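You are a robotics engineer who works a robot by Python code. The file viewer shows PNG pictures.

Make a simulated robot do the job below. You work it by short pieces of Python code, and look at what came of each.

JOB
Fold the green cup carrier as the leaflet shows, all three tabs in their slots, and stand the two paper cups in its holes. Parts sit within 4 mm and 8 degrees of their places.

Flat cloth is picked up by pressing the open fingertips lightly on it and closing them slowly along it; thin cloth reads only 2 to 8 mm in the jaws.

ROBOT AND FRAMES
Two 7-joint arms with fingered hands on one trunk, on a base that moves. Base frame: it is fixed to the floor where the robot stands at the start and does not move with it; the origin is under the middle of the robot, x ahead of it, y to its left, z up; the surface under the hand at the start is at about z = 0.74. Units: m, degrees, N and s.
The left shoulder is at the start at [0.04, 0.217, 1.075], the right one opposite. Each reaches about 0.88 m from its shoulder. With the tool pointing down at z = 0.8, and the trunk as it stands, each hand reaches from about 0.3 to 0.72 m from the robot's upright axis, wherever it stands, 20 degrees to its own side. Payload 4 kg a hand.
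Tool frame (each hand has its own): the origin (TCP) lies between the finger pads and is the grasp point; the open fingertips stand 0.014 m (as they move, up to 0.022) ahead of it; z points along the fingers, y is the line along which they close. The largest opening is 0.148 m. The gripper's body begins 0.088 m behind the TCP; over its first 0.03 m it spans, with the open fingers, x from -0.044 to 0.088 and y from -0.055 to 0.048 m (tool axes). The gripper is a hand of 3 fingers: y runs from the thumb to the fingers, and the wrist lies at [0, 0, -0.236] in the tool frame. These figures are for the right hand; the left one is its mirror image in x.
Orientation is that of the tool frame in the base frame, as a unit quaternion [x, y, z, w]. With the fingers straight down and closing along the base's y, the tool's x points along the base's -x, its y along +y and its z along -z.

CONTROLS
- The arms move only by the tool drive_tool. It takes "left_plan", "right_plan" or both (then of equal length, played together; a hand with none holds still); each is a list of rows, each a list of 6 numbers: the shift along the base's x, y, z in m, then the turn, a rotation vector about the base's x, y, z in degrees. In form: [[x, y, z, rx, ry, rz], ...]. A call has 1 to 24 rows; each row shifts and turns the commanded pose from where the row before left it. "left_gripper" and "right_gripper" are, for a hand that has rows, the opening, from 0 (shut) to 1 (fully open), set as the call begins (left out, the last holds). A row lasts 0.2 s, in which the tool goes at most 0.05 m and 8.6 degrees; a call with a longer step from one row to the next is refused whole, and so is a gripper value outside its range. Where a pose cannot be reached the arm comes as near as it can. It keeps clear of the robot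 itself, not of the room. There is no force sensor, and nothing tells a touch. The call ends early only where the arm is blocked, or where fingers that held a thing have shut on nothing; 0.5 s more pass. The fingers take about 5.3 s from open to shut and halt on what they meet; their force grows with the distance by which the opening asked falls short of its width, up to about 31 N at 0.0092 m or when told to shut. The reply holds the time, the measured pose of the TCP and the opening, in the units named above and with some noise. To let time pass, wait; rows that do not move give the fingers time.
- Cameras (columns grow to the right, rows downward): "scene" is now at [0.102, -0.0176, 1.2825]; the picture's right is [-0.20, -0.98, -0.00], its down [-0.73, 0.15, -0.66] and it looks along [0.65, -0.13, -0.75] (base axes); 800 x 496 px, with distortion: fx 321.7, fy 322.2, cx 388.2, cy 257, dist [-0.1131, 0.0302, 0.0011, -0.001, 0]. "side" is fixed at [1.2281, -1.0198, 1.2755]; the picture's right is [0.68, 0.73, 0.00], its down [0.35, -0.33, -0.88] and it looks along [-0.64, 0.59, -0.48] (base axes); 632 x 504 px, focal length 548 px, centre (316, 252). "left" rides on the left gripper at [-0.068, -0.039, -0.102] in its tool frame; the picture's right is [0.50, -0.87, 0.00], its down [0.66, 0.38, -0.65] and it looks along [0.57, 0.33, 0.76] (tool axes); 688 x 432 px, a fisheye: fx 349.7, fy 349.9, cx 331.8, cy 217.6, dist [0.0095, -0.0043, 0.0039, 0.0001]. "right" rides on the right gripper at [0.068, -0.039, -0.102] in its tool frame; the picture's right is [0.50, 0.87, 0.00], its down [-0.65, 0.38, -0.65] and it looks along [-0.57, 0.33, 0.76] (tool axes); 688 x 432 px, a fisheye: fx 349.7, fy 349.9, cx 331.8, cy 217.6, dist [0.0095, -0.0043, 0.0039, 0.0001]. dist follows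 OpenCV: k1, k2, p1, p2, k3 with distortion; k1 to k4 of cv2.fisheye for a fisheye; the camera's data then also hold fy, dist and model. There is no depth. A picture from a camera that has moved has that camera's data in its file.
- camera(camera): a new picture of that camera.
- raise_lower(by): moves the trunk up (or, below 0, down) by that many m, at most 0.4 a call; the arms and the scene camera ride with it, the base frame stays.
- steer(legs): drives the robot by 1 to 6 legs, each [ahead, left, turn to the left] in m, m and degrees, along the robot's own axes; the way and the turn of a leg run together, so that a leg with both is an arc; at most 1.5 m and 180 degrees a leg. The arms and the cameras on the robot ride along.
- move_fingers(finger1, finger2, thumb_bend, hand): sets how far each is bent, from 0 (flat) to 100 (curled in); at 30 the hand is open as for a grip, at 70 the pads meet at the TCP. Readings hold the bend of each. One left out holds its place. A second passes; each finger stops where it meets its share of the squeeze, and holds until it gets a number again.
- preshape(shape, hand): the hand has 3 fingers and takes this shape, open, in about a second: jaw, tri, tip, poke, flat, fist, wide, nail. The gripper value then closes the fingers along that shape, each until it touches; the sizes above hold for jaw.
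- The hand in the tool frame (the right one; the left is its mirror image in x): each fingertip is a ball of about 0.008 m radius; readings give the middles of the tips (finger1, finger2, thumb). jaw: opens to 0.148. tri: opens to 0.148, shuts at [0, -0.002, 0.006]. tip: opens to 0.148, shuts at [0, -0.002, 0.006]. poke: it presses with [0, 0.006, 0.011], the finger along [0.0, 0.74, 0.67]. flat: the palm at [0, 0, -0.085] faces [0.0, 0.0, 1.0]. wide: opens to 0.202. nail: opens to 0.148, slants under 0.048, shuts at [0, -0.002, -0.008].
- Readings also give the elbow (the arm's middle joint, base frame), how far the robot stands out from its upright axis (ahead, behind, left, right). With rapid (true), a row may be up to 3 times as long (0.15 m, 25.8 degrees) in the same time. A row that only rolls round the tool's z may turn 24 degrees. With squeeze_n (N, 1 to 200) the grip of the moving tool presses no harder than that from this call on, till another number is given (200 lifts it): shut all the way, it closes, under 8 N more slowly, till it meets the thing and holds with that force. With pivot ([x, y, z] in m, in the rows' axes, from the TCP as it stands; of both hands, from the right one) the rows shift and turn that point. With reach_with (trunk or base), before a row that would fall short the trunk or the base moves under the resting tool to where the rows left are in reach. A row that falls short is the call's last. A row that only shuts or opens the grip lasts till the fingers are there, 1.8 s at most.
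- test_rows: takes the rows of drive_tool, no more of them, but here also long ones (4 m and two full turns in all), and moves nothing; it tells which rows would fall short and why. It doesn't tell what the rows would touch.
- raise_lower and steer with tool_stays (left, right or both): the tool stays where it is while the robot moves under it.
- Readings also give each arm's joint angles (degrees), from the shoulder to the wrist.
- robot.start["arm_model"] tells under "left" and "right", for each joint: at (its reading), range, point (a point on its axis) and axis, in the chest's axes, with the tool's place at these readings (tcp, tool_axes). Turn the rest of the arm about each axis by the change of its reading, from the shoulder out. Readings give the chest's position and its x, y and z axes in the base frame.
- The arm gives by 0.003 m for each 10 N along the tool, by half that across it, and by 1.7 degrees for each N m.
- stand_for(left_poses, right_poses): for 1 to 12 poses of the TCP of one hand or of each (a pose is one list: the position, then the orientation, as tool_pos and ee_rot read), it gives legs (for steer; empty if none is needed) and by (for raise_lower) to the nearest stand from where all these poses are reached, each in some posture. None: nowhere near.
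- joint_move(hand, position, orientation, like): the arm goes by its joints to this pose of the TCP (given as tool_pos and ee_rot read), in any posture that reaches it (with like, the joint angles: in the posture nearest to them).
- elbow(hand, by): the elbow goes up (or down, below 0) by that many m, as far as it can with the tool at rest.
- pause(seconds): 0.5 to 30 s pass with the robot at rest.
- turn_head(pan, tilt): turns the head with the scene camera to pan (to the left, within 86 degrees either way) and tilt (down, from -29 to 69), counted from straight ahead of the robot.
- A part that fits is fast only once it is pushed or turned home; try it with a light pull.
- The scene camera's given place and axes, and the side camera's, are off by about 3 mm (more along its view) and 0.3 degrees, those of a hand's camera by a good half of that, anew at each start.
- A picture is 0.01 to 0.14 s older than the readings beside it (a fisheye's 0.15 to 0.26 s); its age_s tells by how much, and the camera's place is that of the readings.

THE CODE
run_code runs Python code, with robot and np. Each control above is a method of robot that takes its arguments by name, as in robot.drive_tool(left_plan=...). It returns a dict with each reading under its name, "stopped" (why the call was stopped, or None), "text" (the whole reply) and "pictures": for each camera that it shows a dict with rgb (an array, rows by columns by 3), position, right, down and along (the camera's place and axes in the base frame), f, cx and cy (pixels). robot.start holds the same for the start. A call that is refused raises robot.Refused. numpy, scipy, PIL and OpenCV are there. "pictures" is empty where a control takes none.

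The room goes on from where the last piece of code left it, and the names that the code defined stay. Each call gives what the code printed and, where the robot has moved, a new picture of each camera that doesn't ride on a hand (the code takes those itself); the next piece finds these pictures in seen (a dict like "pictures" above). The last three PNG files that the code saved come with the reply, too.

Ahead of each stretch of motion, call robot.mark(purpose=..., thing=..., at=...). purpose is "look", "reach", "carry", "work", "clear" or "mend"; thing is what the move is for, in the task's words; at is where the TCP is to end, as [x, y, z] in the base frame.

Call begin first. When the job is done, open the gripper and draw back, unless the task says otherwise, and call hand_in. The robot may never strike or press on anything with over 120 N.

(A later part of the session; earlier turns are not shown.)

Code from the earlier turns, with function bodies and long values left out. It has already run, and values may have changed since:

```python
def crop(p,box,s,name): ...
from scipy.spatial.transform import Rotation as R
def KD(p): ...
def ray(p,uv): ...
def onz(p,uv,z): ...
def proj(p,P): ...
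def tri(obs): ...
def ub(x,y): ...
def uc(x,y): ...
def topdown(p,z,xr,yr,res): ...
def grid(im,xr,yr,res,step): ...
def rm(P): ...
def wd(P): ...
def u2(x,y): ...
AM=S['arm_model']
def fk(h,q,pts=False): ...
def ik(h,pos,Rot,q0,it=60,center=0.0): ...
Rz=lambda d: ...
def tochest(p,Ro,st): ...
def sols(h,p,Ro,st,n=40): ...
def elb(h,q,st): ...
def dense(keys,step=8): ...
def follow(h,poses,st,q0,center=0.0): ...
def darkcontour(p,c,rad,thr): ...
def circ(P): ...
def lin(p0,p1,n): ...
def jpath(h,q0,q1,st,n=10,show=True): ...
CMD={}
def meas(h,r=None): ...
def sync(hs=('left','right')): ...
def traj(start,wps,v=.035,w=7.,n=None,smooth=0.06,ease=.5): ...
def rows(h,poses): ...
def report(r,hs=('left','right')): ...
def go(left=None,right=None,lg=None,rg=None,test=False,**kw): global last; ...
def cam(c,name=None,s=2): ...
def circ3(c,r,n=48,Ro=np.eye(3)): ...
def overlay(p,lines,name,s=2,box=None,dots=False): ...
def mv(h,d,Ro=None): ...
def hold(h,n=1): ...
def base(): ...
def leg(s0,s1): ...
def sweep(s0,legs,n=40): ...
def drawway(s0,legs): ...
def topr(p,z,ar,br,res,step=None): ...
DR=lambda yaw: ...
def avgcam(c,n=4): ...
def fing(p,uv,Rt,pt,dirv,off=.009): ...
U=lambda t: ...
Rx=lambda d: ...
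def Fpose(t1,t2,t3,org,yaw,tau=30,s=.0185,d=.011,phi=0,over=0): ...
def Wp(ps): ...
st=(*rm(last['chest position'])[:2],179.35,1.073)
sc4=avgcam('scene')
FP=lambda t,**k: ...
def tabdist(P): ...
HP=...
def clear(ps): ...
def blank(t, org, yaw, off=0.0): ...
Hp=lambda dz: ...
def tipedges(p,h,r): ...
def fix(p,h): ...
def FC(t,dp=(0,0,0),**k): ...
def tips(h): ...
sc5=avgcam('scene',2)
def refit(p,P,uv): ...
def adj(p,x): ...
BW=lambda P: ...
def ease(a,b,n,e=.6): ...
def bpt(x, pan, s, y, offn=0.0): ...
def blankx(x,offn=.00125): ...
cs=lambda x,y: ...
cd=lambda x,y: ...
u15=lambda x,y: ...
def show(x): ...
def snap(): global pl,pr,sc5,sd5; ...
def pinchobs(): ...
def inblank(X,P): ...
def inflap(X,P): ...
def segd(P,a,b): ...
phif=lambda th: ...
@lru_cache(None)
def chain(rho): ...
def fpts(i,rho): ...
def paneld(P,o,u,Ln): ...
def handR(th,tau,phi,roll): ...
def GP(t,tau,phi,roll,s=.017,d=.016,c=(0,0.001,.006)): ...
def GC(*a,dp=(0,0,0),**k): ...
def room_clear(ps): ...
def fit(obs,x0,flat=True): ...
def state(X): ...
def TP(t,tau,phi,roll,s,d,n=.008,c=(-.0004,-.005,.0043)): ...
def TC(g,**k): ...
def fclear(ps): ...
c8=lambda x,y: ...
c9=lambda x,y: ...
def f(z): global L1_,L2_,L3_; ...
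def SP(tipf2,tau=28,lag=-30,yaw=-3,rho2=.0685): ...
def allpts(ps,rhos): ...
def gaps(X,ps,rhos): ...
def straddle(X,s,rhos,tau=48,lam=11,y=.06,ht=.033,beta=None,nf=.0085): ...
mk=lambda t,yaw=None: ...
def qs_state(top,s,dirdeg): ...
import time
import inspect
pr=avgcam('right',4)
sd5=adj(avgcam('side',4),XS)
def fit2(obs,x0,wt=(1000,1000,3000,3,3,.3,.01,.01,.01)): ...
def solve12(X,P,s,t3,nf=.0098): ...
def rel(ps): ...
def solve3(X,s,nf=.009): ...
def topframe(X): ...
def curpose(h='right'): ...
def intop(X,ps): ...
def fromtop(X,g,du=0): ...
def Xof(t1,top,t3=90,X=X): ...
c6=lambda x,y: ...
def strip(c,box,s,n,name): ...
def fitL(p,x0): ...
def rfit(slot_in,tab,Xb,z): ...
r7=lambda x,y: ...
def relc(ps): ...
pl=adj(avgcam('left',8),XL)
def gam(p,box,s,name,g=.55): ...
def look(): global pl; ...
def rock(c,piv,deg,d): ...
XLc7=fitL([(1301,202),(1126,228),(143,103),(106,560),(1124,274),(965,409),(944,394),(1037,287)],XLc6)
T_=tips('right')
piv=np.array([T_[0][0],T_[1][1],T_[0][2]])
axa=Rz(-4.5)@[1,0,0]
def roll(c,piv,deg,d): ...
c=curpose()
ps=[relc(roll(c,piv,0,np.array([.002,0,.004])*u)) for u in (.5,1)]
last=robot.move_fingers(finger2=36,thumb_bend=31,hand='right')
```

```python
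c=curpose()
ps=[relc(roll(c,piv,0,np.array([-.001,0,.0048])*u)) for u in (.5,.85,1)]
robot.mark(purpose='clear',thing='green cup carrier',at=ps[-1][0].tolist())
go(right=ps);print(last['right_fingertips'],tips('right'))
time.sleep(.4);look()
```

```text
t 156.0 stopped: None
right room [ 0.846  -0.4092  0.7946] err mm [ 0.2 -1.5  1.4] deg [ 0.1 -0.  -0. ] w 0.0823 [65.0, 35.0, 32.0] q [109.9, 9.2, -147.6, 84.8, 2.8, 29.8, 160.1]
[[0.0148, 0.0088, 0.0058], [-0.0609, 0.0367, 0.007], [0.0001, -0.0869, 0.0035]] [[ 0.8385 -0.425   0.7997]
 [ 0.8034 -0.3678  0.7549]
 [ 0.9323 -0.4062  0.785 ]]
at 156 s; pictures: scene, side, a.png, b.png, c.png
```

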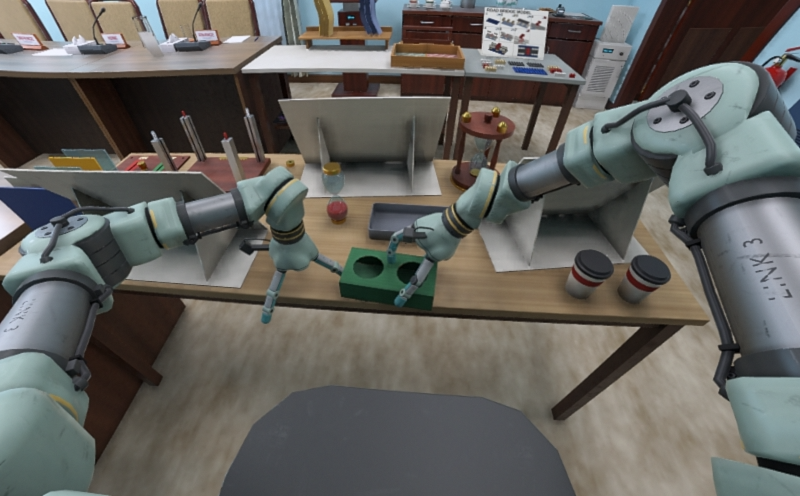

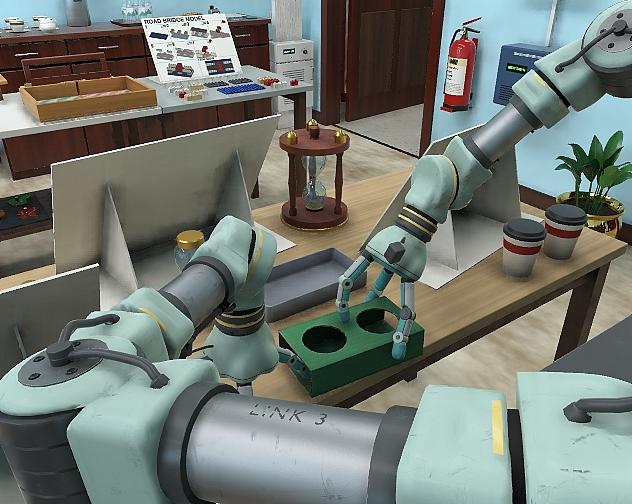

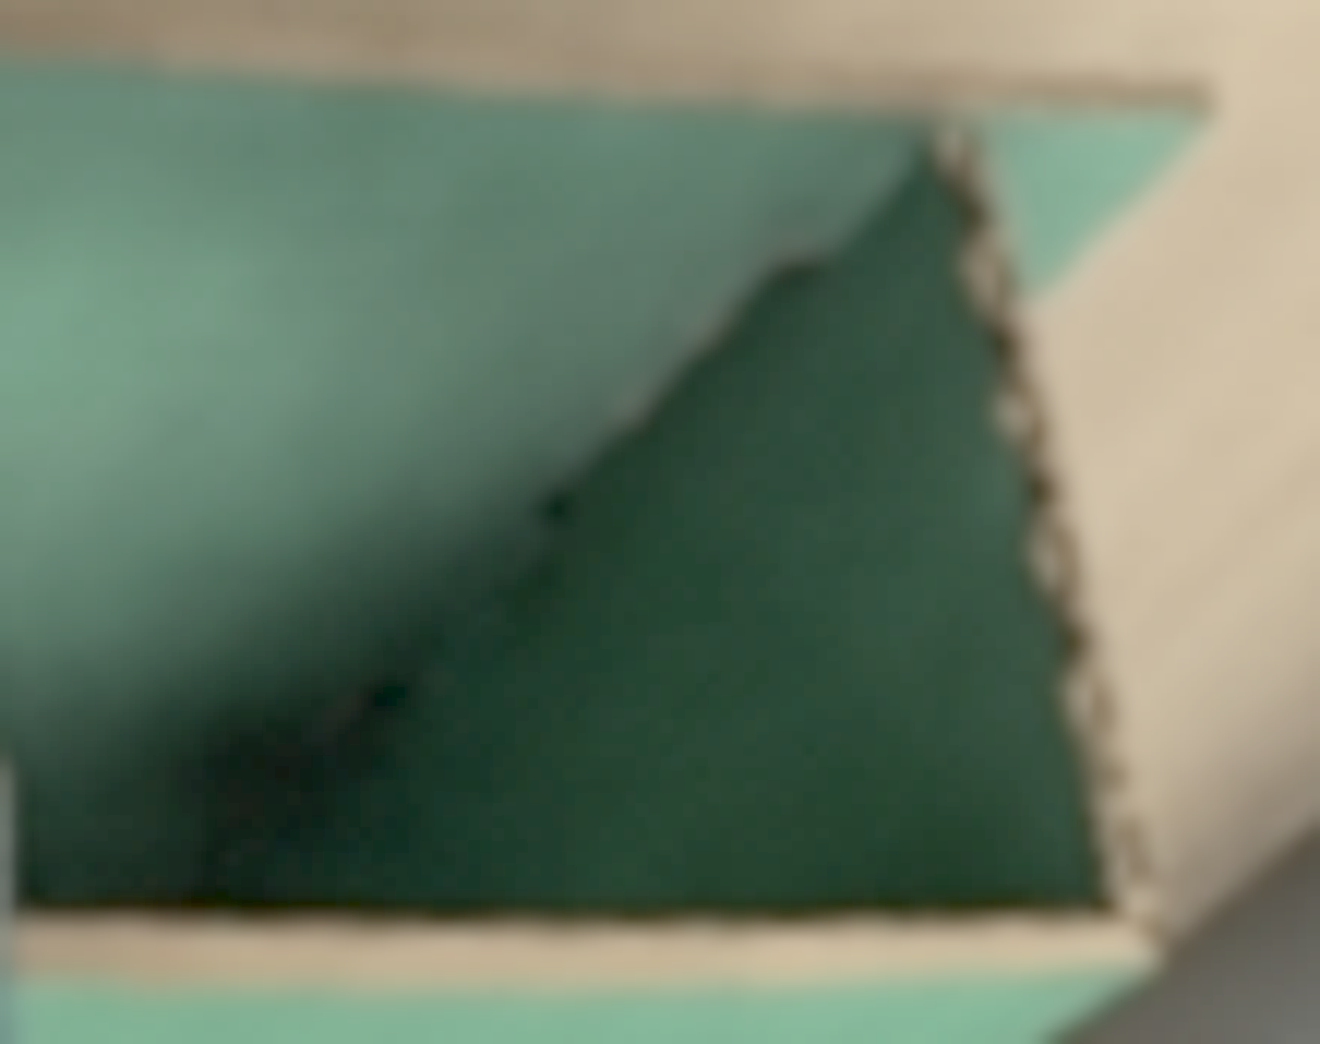

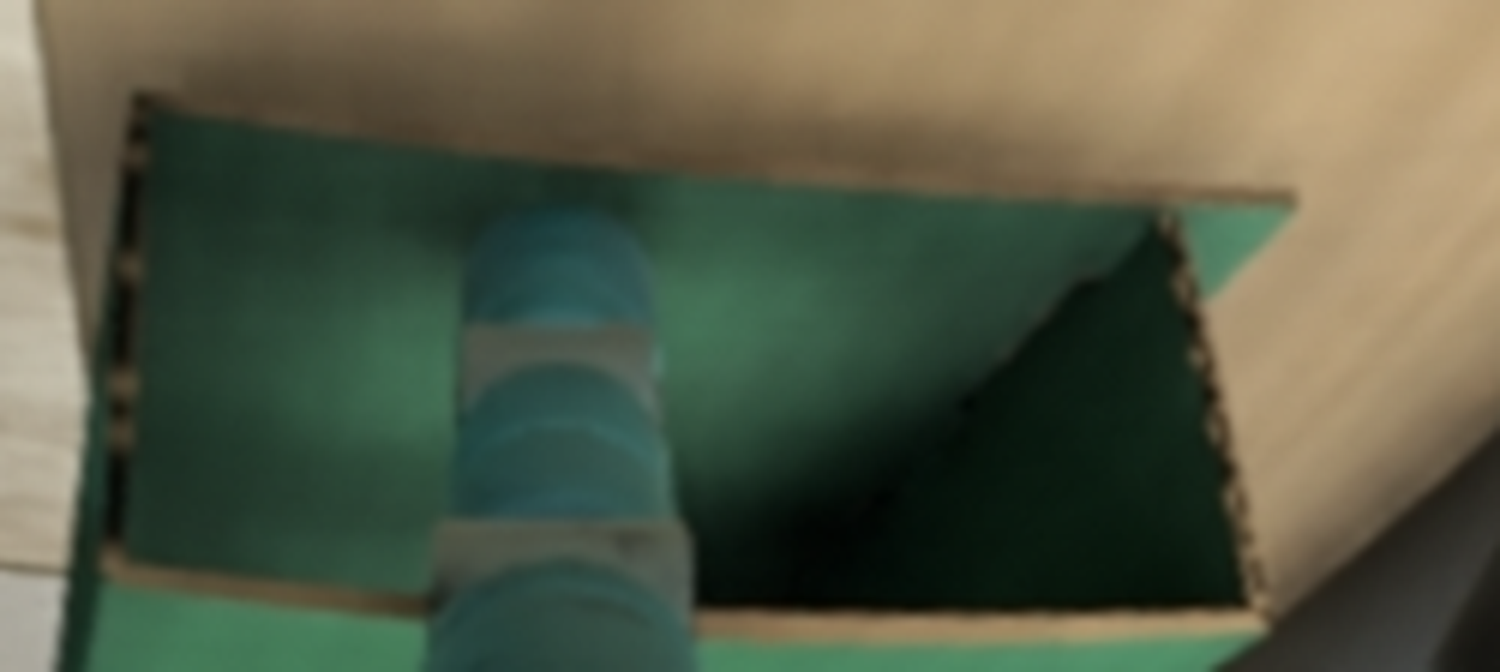

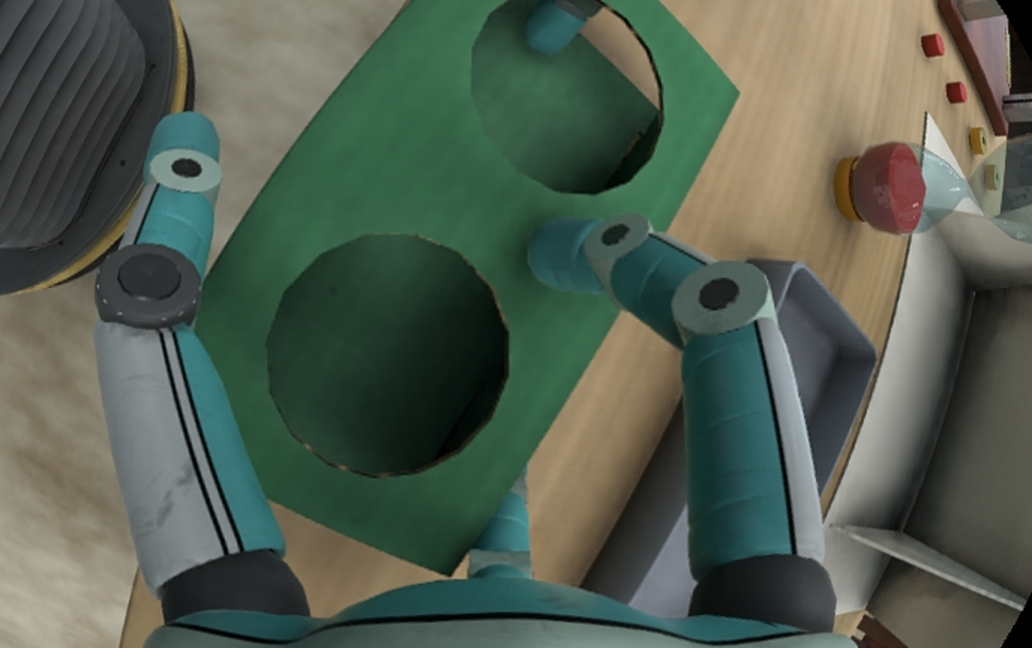

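```python
plA=pl;prA=pr
c=curpose()
ps=[relc(roll(c,piv,0,np.array([-.002,0,.0025])*u)) for u in (.5,1)]
robot.mark(purpose='clear',thing='green cup carrier',at=ps[-1][0].tolist())
go(right=ps);print(last['right_fingertips'],tips('right'))
time.sleep(.4);look()
```

```text
t 158.0 stopped: None
right room [ 0.845  -0.4078  0.795 ] err mm [ 1.2 -0.  -0.7] deg [-0.1 -0.1 -0. ] w 0.0808 [65.0, 36.0, 32.0] q [110.0, 9.3, -147.7, 84.3, 2.7, 30.5, 160.0]
[[0.0148, 0.0088, 0.0058], [-0.0618, 0.0357, 0.0057], [-0.0005, -0.0838, 0.0046]] [[ 0.8375 -0.4235  0.8002]
 [ 0.8034 -0.3649  0.7554]
 [ 0.9282 -0.4052  0.7846]]
at 158 s; pictures: scene, side, a.png, b.png, c.png
```

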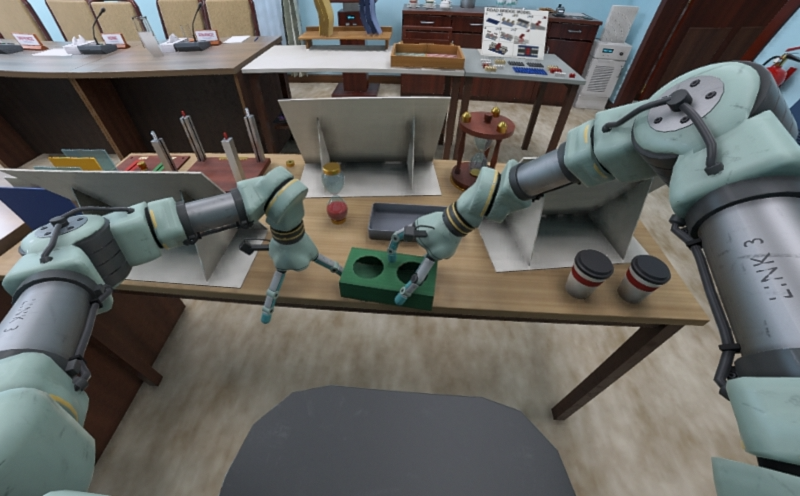

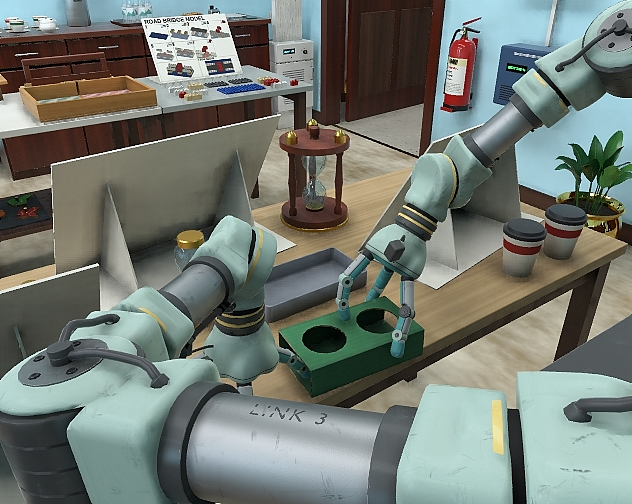

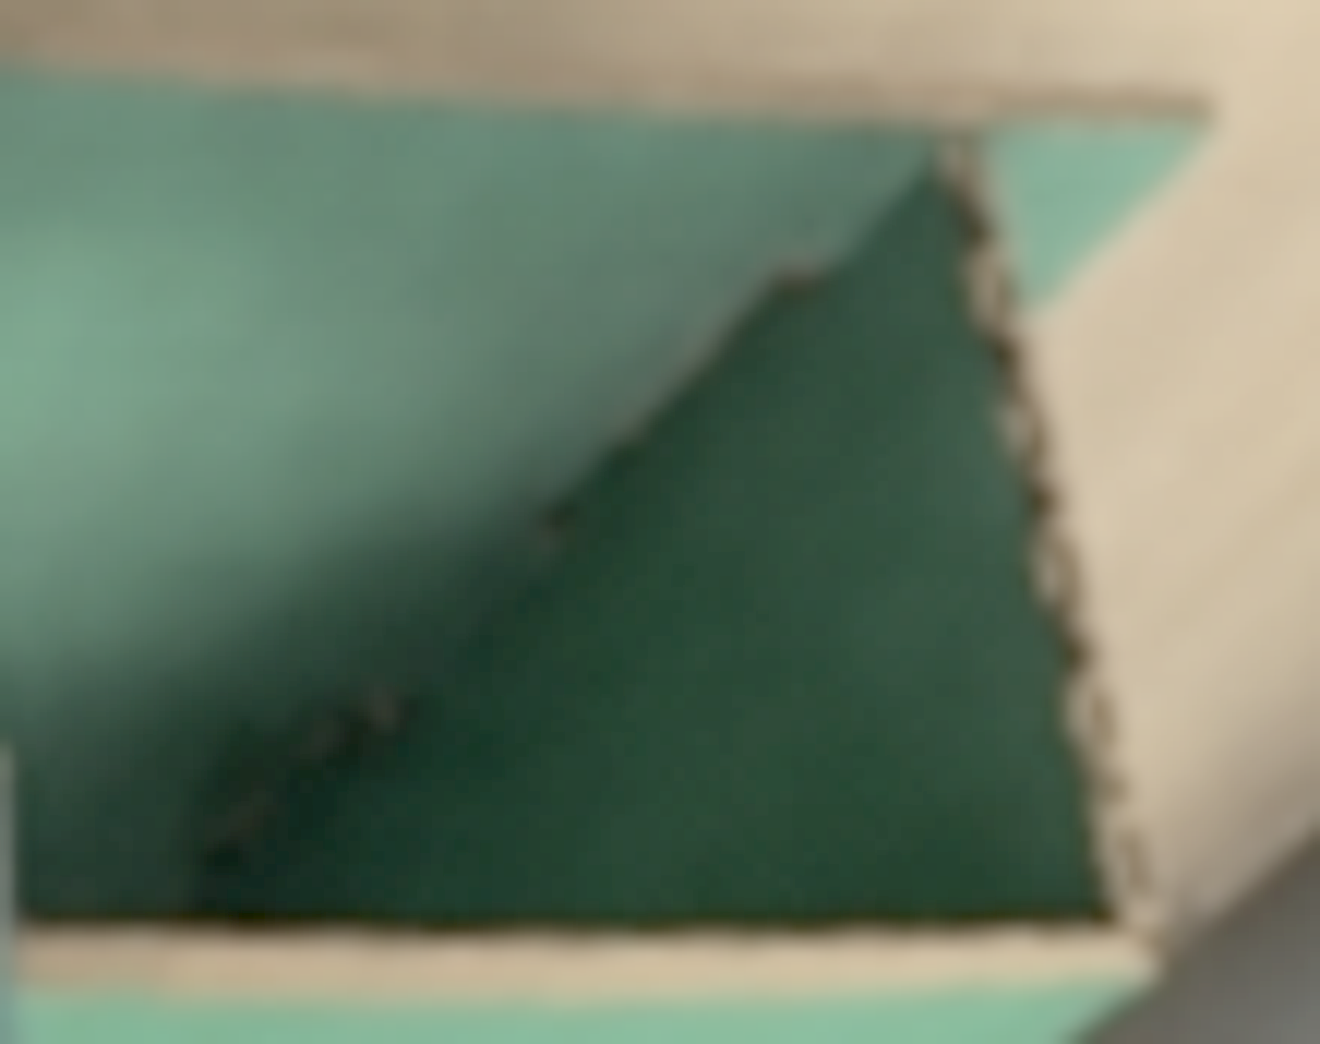

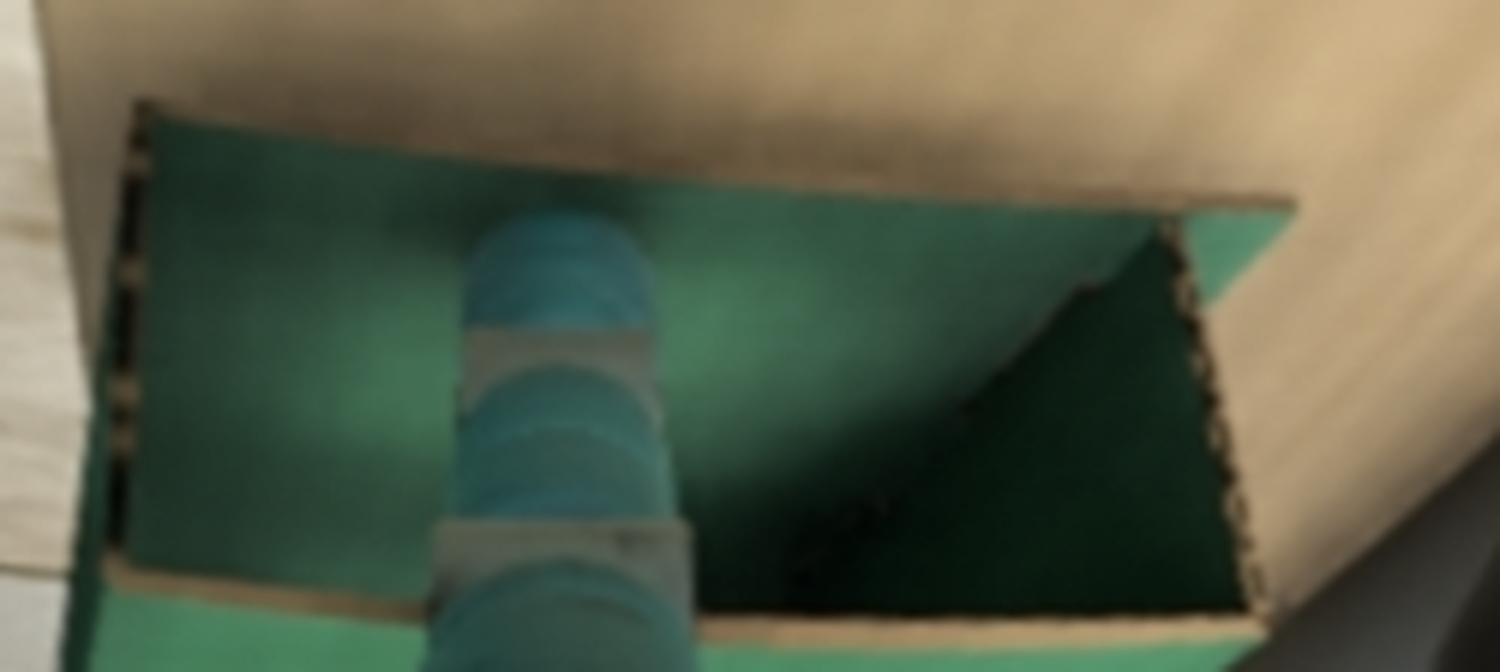

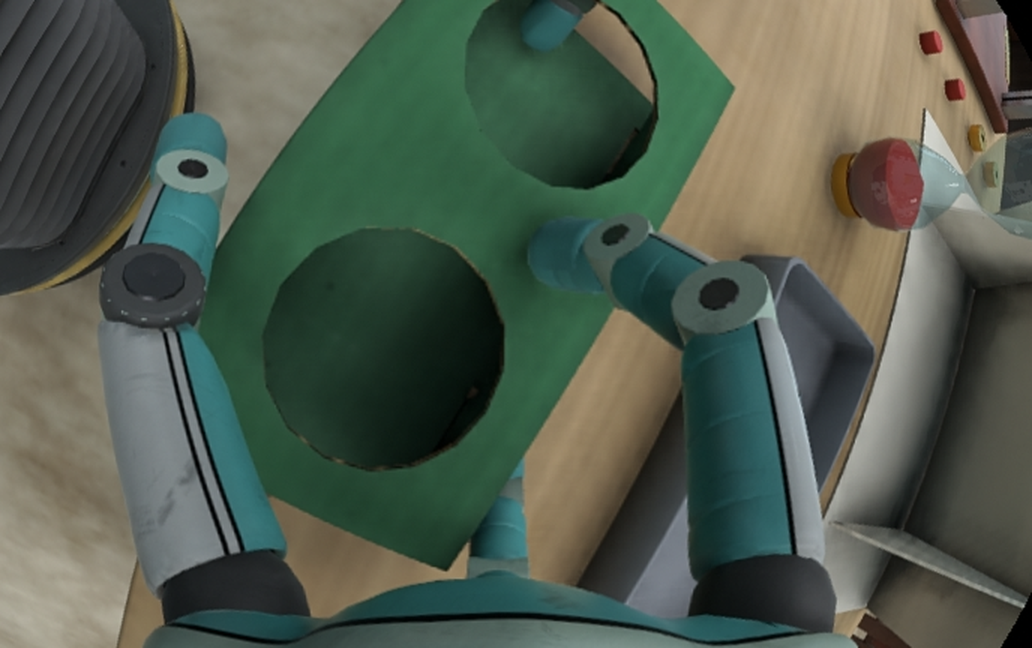

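```python
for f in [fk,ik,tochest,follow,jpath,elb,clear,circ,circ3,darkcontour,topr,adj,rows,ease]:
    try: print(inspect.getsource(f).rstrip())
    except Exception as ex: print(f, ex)
print(st)
cl=curpose('left');print(cl,last['left_fingertips'],rm(CMD['left'][0]))
print('cmd tips',rm(CMD['left'][0]+np.array(last['left_fingertips'])@CMD['left'][1].T))
print(curpose());print({k:v for k,v in last.items() if k not in('text','pictures')})
```

```text
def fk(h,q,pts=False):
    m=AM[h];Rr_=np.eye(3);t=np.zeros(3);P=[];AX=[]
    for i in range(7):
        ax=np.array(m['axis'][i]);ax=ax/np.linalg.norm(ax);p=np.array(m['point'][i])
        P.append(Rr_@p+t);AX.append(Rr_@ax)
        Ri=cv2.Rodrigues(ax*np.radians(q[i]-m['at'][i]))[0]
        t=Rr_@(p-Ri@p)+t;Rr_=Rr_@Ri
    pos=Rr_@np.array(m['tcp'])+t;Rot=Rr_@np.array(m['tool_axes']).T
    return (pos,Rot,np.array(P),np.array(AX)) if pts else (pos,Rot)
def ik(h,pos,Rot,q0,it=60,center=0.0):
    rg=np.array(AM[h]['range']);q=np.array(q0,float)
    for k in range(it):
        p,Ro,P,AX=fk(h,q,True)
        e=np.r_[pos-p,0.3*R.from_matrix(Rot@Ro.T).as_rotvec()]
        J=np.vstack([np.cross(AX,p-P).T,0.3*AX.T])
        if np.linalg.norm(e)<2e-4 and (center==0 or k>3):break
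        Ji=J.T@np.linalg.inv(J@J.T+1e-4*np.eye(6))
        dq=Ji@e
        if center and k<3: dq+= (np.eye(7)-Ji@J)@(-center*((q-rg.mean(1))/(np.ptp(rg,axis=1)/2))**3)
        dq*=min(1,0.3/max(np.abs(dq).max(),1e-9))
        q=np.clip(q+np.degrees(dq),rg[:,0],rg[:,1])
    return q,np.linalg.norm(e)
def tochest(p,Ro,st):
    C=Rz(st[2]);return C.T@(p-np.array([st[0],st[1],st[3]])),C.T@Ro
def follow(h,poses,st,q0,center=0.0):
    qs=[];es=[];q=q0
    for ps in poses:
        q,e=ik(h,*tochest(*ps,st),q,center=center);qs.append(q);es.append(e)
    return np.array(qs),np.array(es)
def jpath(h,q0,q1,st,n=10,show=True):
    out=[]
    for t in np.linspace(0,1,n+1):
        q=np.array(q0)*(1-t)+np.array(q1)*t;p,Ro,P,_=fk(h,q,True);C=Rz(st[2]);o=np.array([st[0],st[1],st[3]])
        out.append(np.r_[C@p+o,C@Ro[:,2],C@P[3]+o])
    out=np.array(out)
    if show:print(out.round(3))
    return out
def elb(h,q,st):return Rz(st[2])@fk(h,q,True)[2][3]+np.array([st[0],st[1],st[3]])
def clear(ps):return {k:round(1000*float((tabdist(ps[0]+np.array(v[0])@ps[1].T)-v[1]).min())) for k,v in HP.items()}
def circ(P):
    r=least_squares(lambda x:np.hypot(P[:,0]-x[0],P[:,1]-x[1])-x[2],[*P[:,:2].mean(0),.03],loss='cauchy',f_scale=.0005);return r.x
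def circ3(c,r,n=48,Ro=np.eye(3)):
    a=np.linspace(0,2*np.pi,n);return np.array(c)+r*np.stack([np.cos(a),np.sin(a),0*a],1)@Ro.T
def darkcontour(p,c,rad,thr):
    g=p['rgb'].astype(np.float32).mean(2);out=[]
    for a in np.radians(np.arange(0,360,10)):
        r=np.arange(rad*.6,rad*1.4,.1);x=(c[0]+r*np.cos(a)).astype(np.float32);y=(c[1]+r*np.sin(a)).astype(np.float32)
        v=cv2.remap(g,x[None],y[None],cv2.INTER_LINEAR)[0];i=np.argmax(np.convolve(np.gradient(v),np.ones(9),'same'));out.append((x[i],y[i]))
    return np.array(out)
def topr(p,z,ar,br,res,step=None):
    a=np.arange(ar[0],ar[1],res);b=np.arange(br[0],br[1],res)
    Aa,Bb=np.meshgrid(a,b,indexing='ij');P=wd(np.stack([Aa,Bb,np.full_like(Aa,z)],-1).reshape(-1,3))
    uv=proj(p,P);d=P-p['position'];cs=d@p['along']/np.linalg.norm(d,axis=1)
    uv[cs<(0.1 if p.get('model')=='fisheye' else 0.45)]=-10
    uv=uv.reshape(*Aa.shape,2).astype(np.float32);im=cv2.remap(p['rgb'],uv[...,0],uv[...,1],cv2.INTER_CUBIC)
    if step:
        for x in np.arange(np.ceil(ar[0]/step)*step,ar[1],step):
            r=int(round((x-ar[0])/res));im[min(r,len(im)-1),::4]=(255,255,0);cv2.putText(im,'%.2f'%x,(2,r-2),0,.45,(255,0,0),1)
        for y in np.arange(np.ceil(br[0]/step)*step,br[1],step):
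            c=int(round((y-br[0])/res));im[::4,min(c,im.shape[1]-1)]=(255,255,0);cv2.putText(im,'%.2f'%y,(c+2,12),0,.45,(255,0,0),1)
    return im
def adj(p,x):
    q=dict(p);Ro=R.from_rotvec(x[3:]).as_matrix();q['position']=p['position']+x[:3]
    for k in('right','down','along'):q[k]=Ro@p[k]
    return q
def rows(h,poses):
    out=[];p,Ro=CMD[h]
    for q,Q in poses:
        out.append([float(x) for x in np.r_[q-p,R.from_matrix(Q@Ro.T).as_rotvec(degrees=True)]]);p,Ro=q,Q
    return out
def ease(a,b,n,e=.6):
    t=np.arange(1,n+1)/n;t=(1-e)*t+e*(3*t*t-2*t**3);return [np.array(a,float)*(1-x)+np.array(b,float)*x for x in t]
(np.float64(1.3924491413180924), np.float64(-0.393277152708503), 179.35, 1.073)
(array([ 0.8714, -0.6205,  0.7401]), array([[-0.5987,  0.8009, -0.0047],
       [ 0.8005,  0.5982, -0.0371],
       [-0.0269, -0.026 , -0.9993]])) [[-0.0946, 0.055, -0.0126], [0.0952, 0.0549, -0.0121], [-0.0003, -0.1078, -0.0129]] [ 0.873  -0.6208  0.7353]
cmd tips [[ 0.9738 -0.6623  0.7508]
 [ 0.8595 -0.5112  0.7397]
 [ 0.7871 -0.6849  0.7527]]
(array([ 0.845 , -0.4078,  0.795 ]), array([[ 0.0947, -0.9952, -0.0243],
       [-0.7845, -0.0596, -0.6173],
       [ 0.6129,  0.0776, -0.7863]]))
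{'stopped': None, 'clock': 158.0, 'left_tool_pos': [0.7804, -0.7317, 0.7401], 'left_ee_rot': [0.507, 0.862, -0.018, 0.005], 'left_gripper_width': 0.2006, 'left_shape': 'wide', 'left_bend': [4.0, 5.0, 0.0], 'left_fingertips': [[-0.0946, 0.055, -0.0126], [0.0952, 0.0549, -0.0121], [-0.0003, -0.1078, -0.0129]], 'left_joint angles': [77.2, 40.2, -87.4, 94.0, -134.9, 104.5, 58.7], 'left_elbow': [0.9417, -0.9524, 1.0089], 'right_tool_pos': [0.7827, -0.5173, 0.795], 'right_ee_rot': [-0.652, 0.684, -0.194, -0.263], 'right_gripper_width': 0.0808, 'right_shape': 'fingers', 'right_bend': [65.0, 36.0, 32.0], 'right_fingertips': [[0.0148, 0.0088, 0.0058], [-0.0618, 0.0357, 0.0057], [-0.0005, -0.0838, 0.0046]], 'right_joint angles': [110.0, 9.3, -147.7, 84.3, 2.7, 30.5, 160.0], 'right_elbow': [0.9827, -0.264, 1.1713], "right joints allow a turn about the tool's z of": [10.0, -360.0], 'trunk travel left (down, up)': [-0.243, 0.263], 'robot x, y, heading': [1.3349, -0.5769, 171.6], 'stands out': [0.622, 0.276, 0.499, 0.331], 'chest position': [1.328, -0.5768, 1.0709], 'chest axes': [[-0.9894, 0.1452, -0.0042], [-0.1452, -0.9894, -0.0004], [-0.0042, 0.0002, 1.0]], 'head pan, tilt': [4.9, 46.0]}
at 158 s; pictures: none, as the robot has not moved
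```

```python
crop(sc4,(0,120,400,360),4,'a.png');crop(sd5,(0,200,320,420),4,'b.png')
print(HP)
print(AM['right']['range'])
```

```text
{'wrist': ([[0, 0, -0.236]], 0.047), 'palm': ([[-0.044, -0.048, -0.088], [-0.044, -0.048, -0.136], [-0.044, 0.048, -0.088], [-0.044, 0.048, -0.136], [0.044, -0.048, -0.088], [0.044, -0.048, -0.136], [0.044, 0.048, -0.088], [0.044, 0.048, -0.136]], 0), 'cam': ([[0.075, -0.043, -0.11], [0.05, -0.03, -0.16]], 0.02), 'k1': ([[0.035, 0.02, -0.039], [-0.035, 0.02, -0.039], [0, -0.0405, -0.039]], 0.011), 'k2': ([[0.0225, 0.013, -0.01], [-0.0225, 0.013, -0.01], [0, -0.026, -0.01]], 0.0095)}
[[-66.0, 170.0], [-23.0, 147.0], [-147.0, 147.0], [2.0, 144.0], [-164.0, 164.0], [-164.0, 164.0], [-172.0, 172.0]]
at 158 s; pictures: a.png, b.png
```

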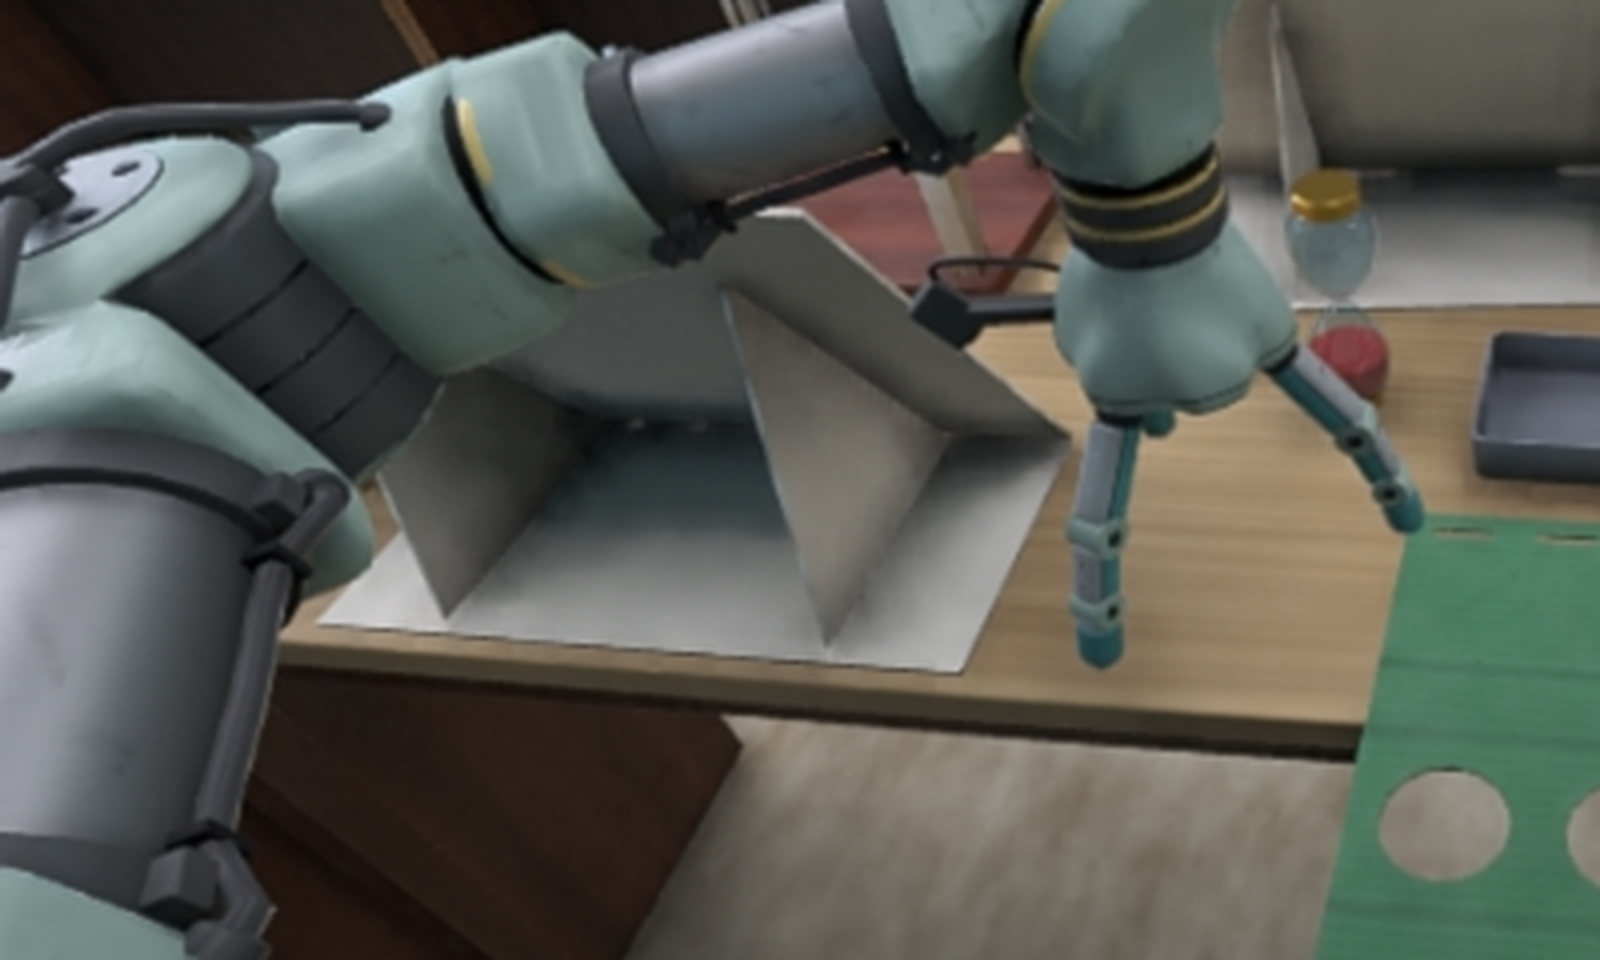

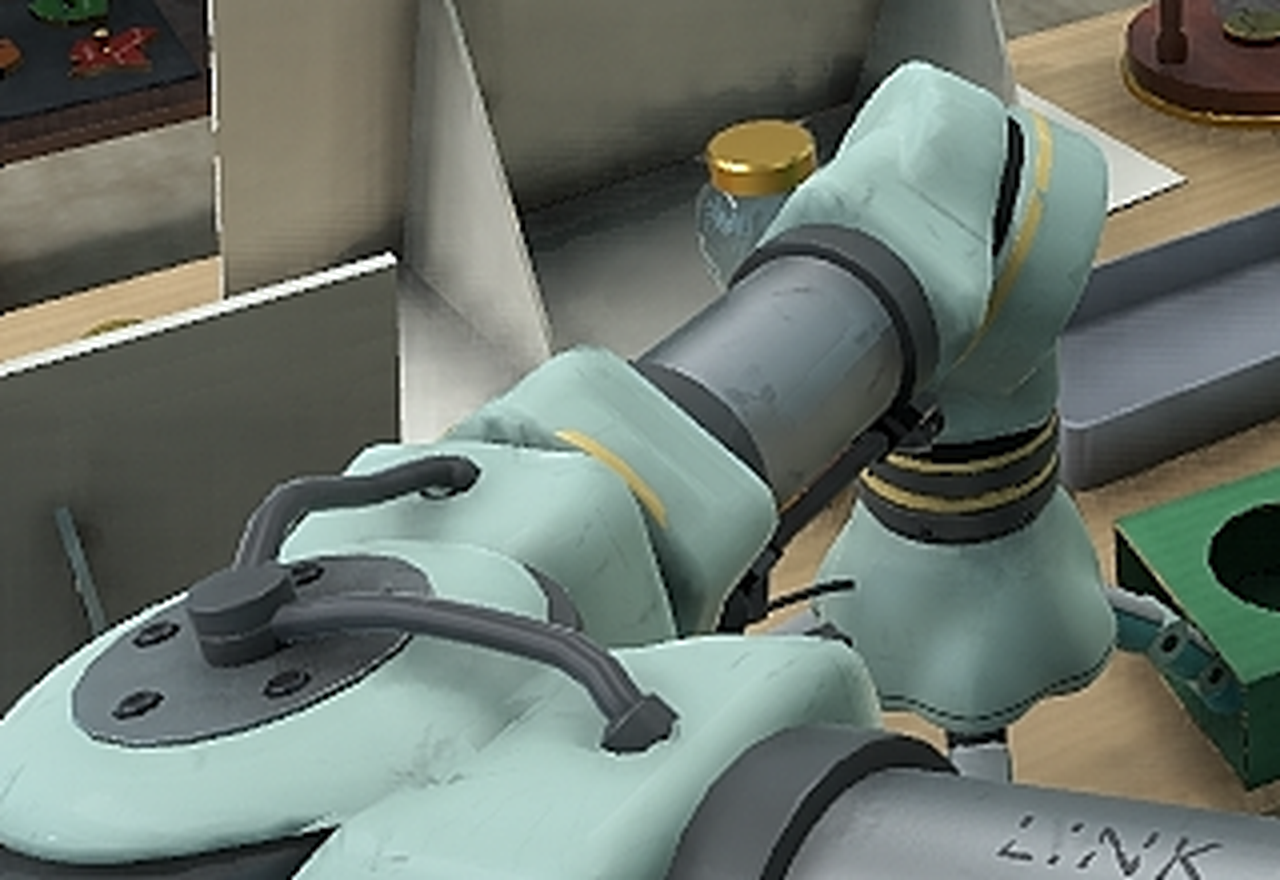

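```python
dl=[(0,0,.004),(0,0,.0085),(0,-.002,.0115),(0,-.009,.016),(0,-.020,.023),(.003,-.032,.033),(.012,-.043,.048),(.030,-.054,.067),(.054,-.066,.087),(.078,-.078,.105),(.096,-.087,.118),(.105,-.091,.125)]
ps=[mv('left',wd(np.array(d))) for d in dl]
go(left=ps,test=True)
robot.mark(purpose='clear',thing='green cup carrier',at=ps[-1][0].tolist())
go(left=ps);report(last,['right']);print(tips('left'),tips('right'))
time.sleep(.3);snap()
X=mk((92.5,86.9,93),-4.6);show(X)
```

```text
every row is in reach
left fingertips at the last pose, as now bent (base frame): [[0.968, -0.891, 0.875], [0.875, -0.726, 0.865], [0.779, -0.888, 0.878]]
t 160.9 stopped: None
left room [ 0.9776 -0.7129  0.8618] err mm [-0.4 -1.1  1.5] deg [ 0.3 -0.1 -0.1] w 0.2006 [4.0, 4.0, 0.0] q [91.9, 62.1, -87.2, 119.5, -129.8, 119.3, 54.3]
t 160.9 stopped: None
right room [ 0.8439 -0.4084  0.7949] err mm [ 0.2 -0.7 -0.8] deg [-0.1 -0.3  0. ] w 0.0808 [65.0, 36.0, 32.0] q [110.0, 9.4, -147.7, 84.3, 2.7, 30.6, 160.0]
[[ 1.0784 -0.7547  0.8772]
 [ 0.9635 -0.6027  0.8664]
 [ 0.8916 -0.7769  0.8788]] [[ 0.8364 -0.4241  0.8001]
 [ 0.8025 -0.3656  0.7552]
 [ 0.9272 -0.4058  0.7847]]
at 161 s; pictures: scene, side, a.png, b.png, c.png
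```

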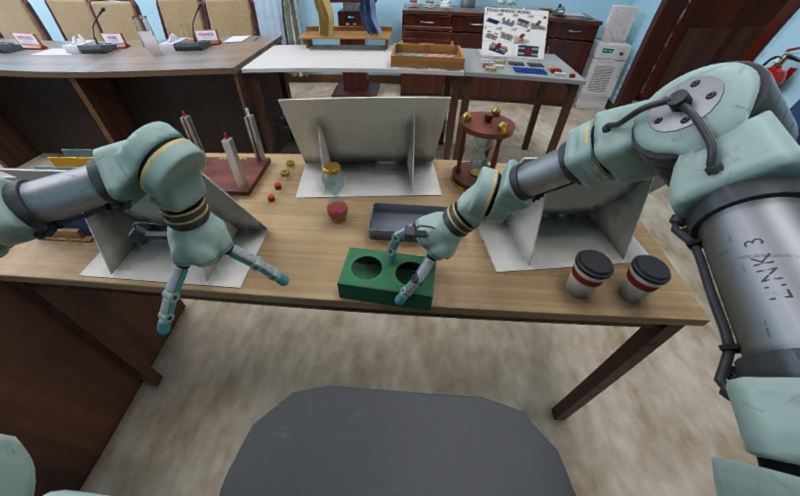

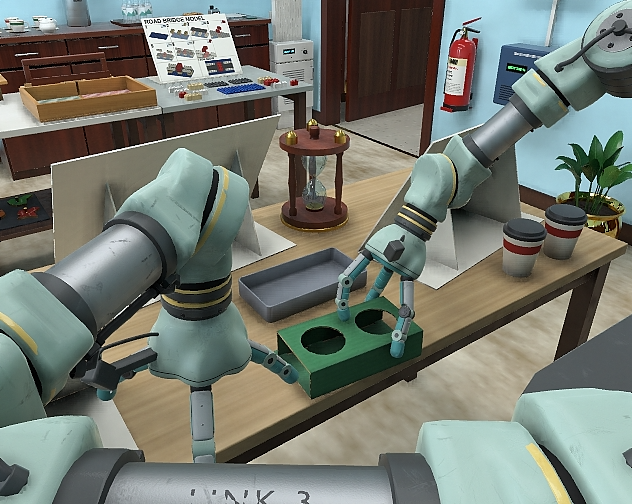

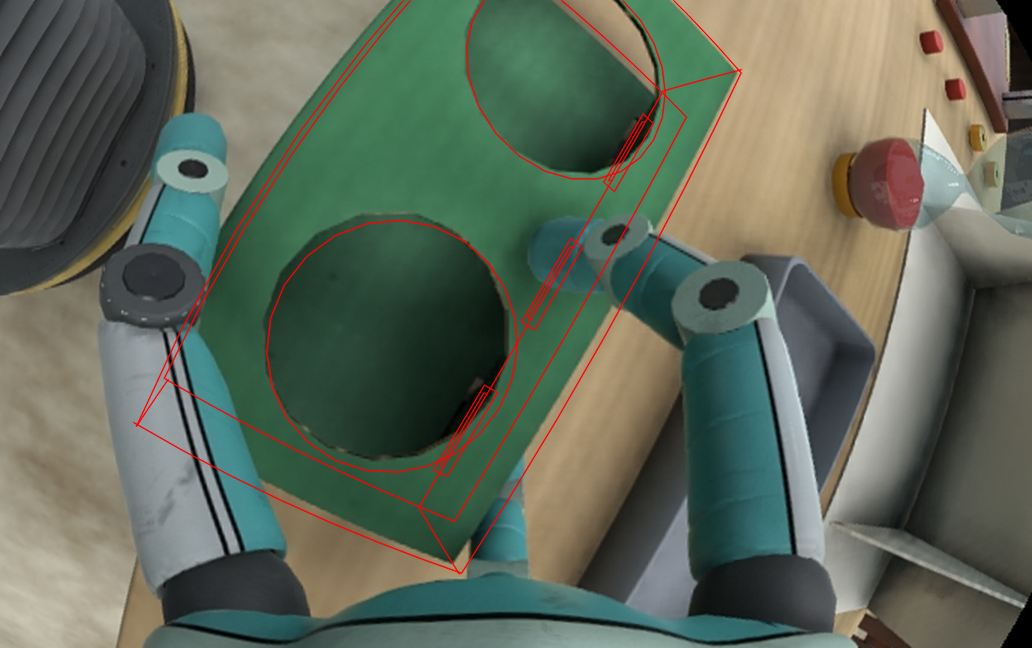

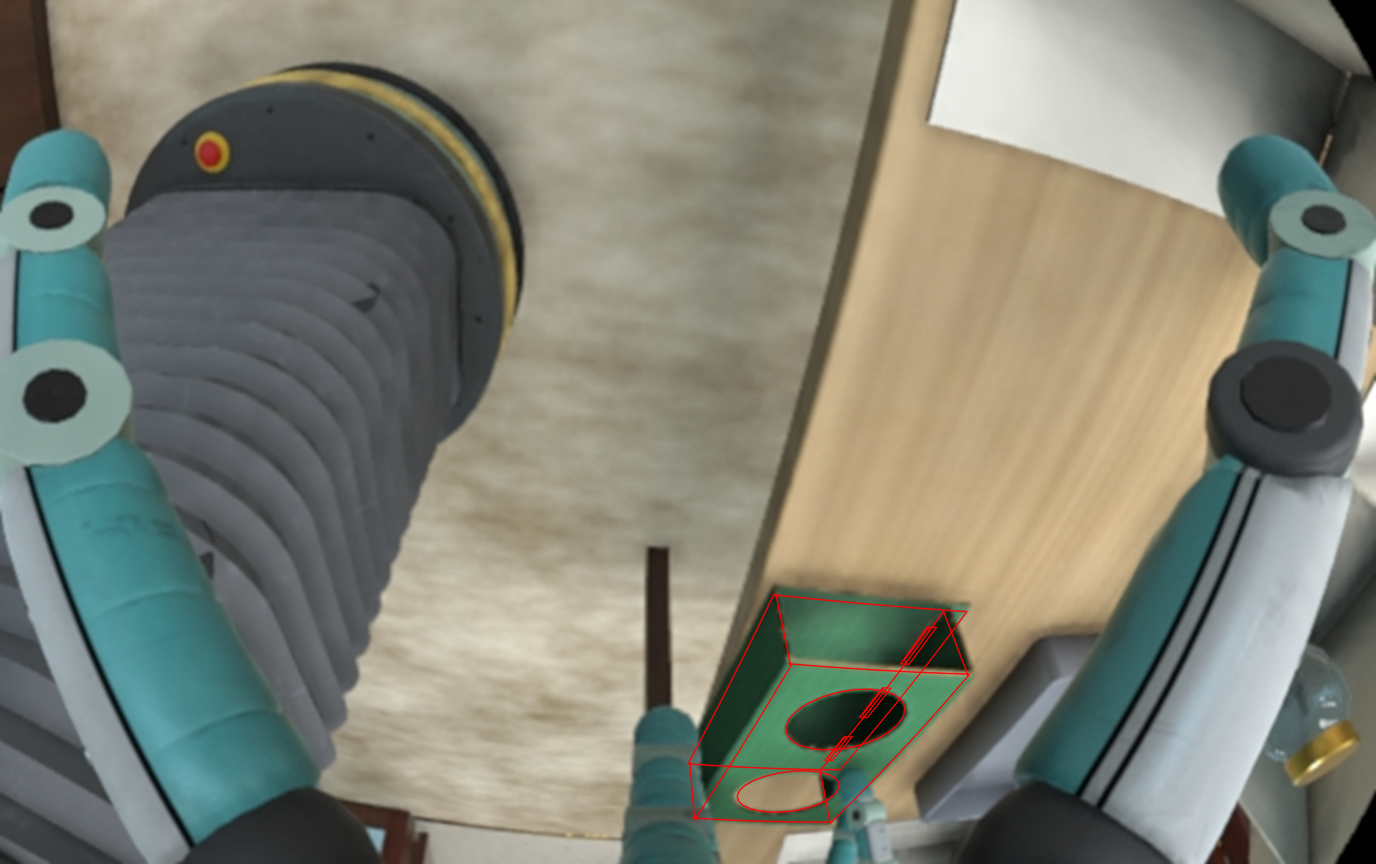

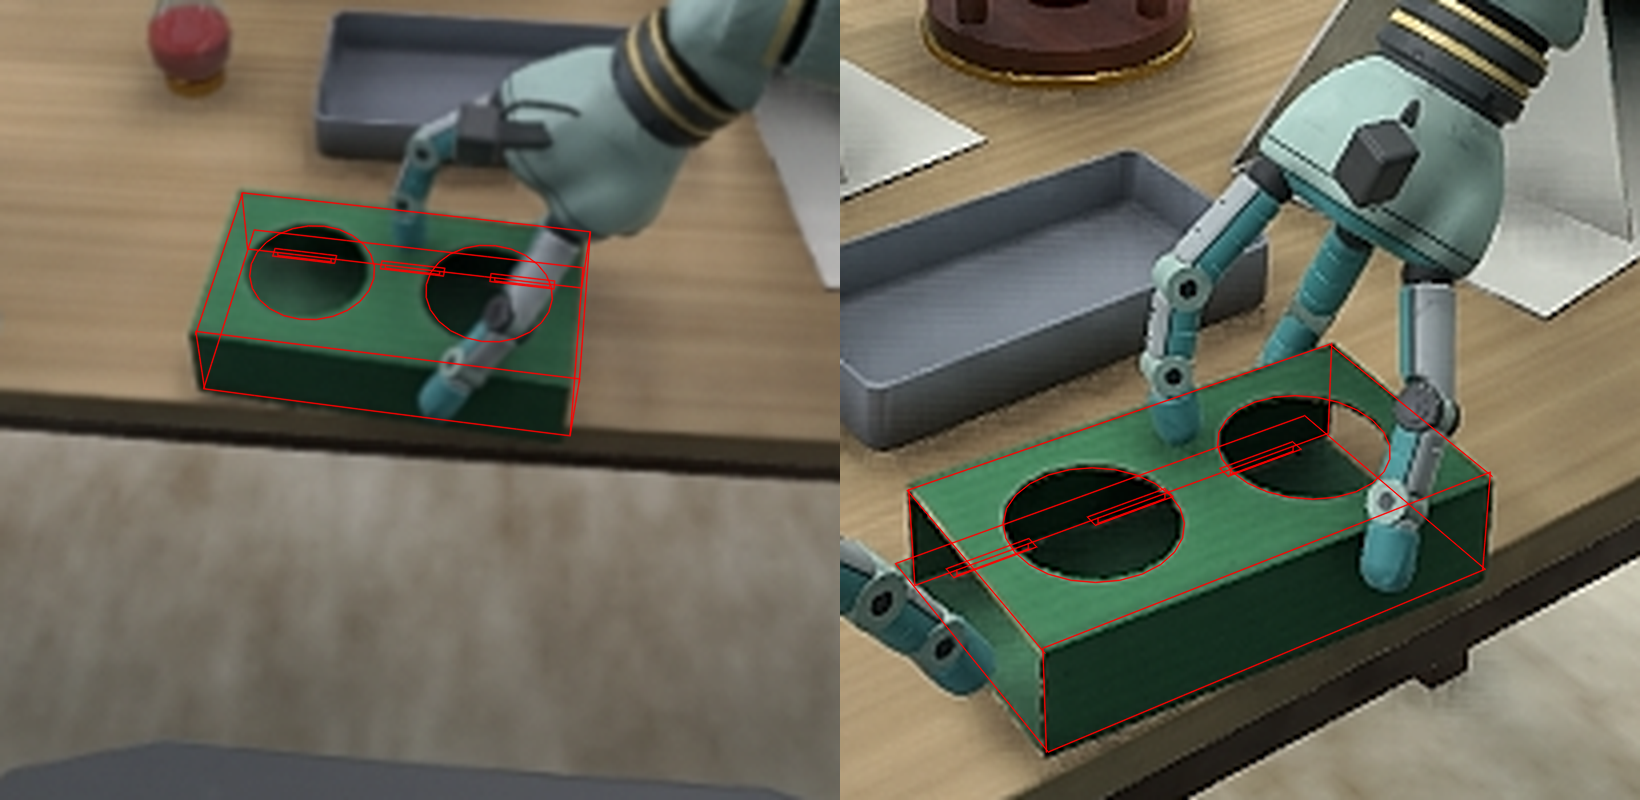

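```python
crop(sc5,(440,130,680,320),5,'a.png');crop(sd5,(400,90,610,290),5,'b.png')
P,r_=tri([(sc5,[(521,158)]),(sd5,[(432,141)])]);print(rm(P),r_)
c=curpose();w_=c[0]-.236*c[1][:,2];print(w_,proj(sc5,wd(w_)),proj(sd5,wd(w_)))
```

```text
[ 0.7679 -0.205   1.0074] [np.float64(0.0014227981984012983), np.float64(0.0014227981984011818)]
[ 0.849  -0.2628  0.9805] [[492.9033 194.2545]] [[442.6504 180.6021]]
at 161 s; pictures: a.png, b.png
```

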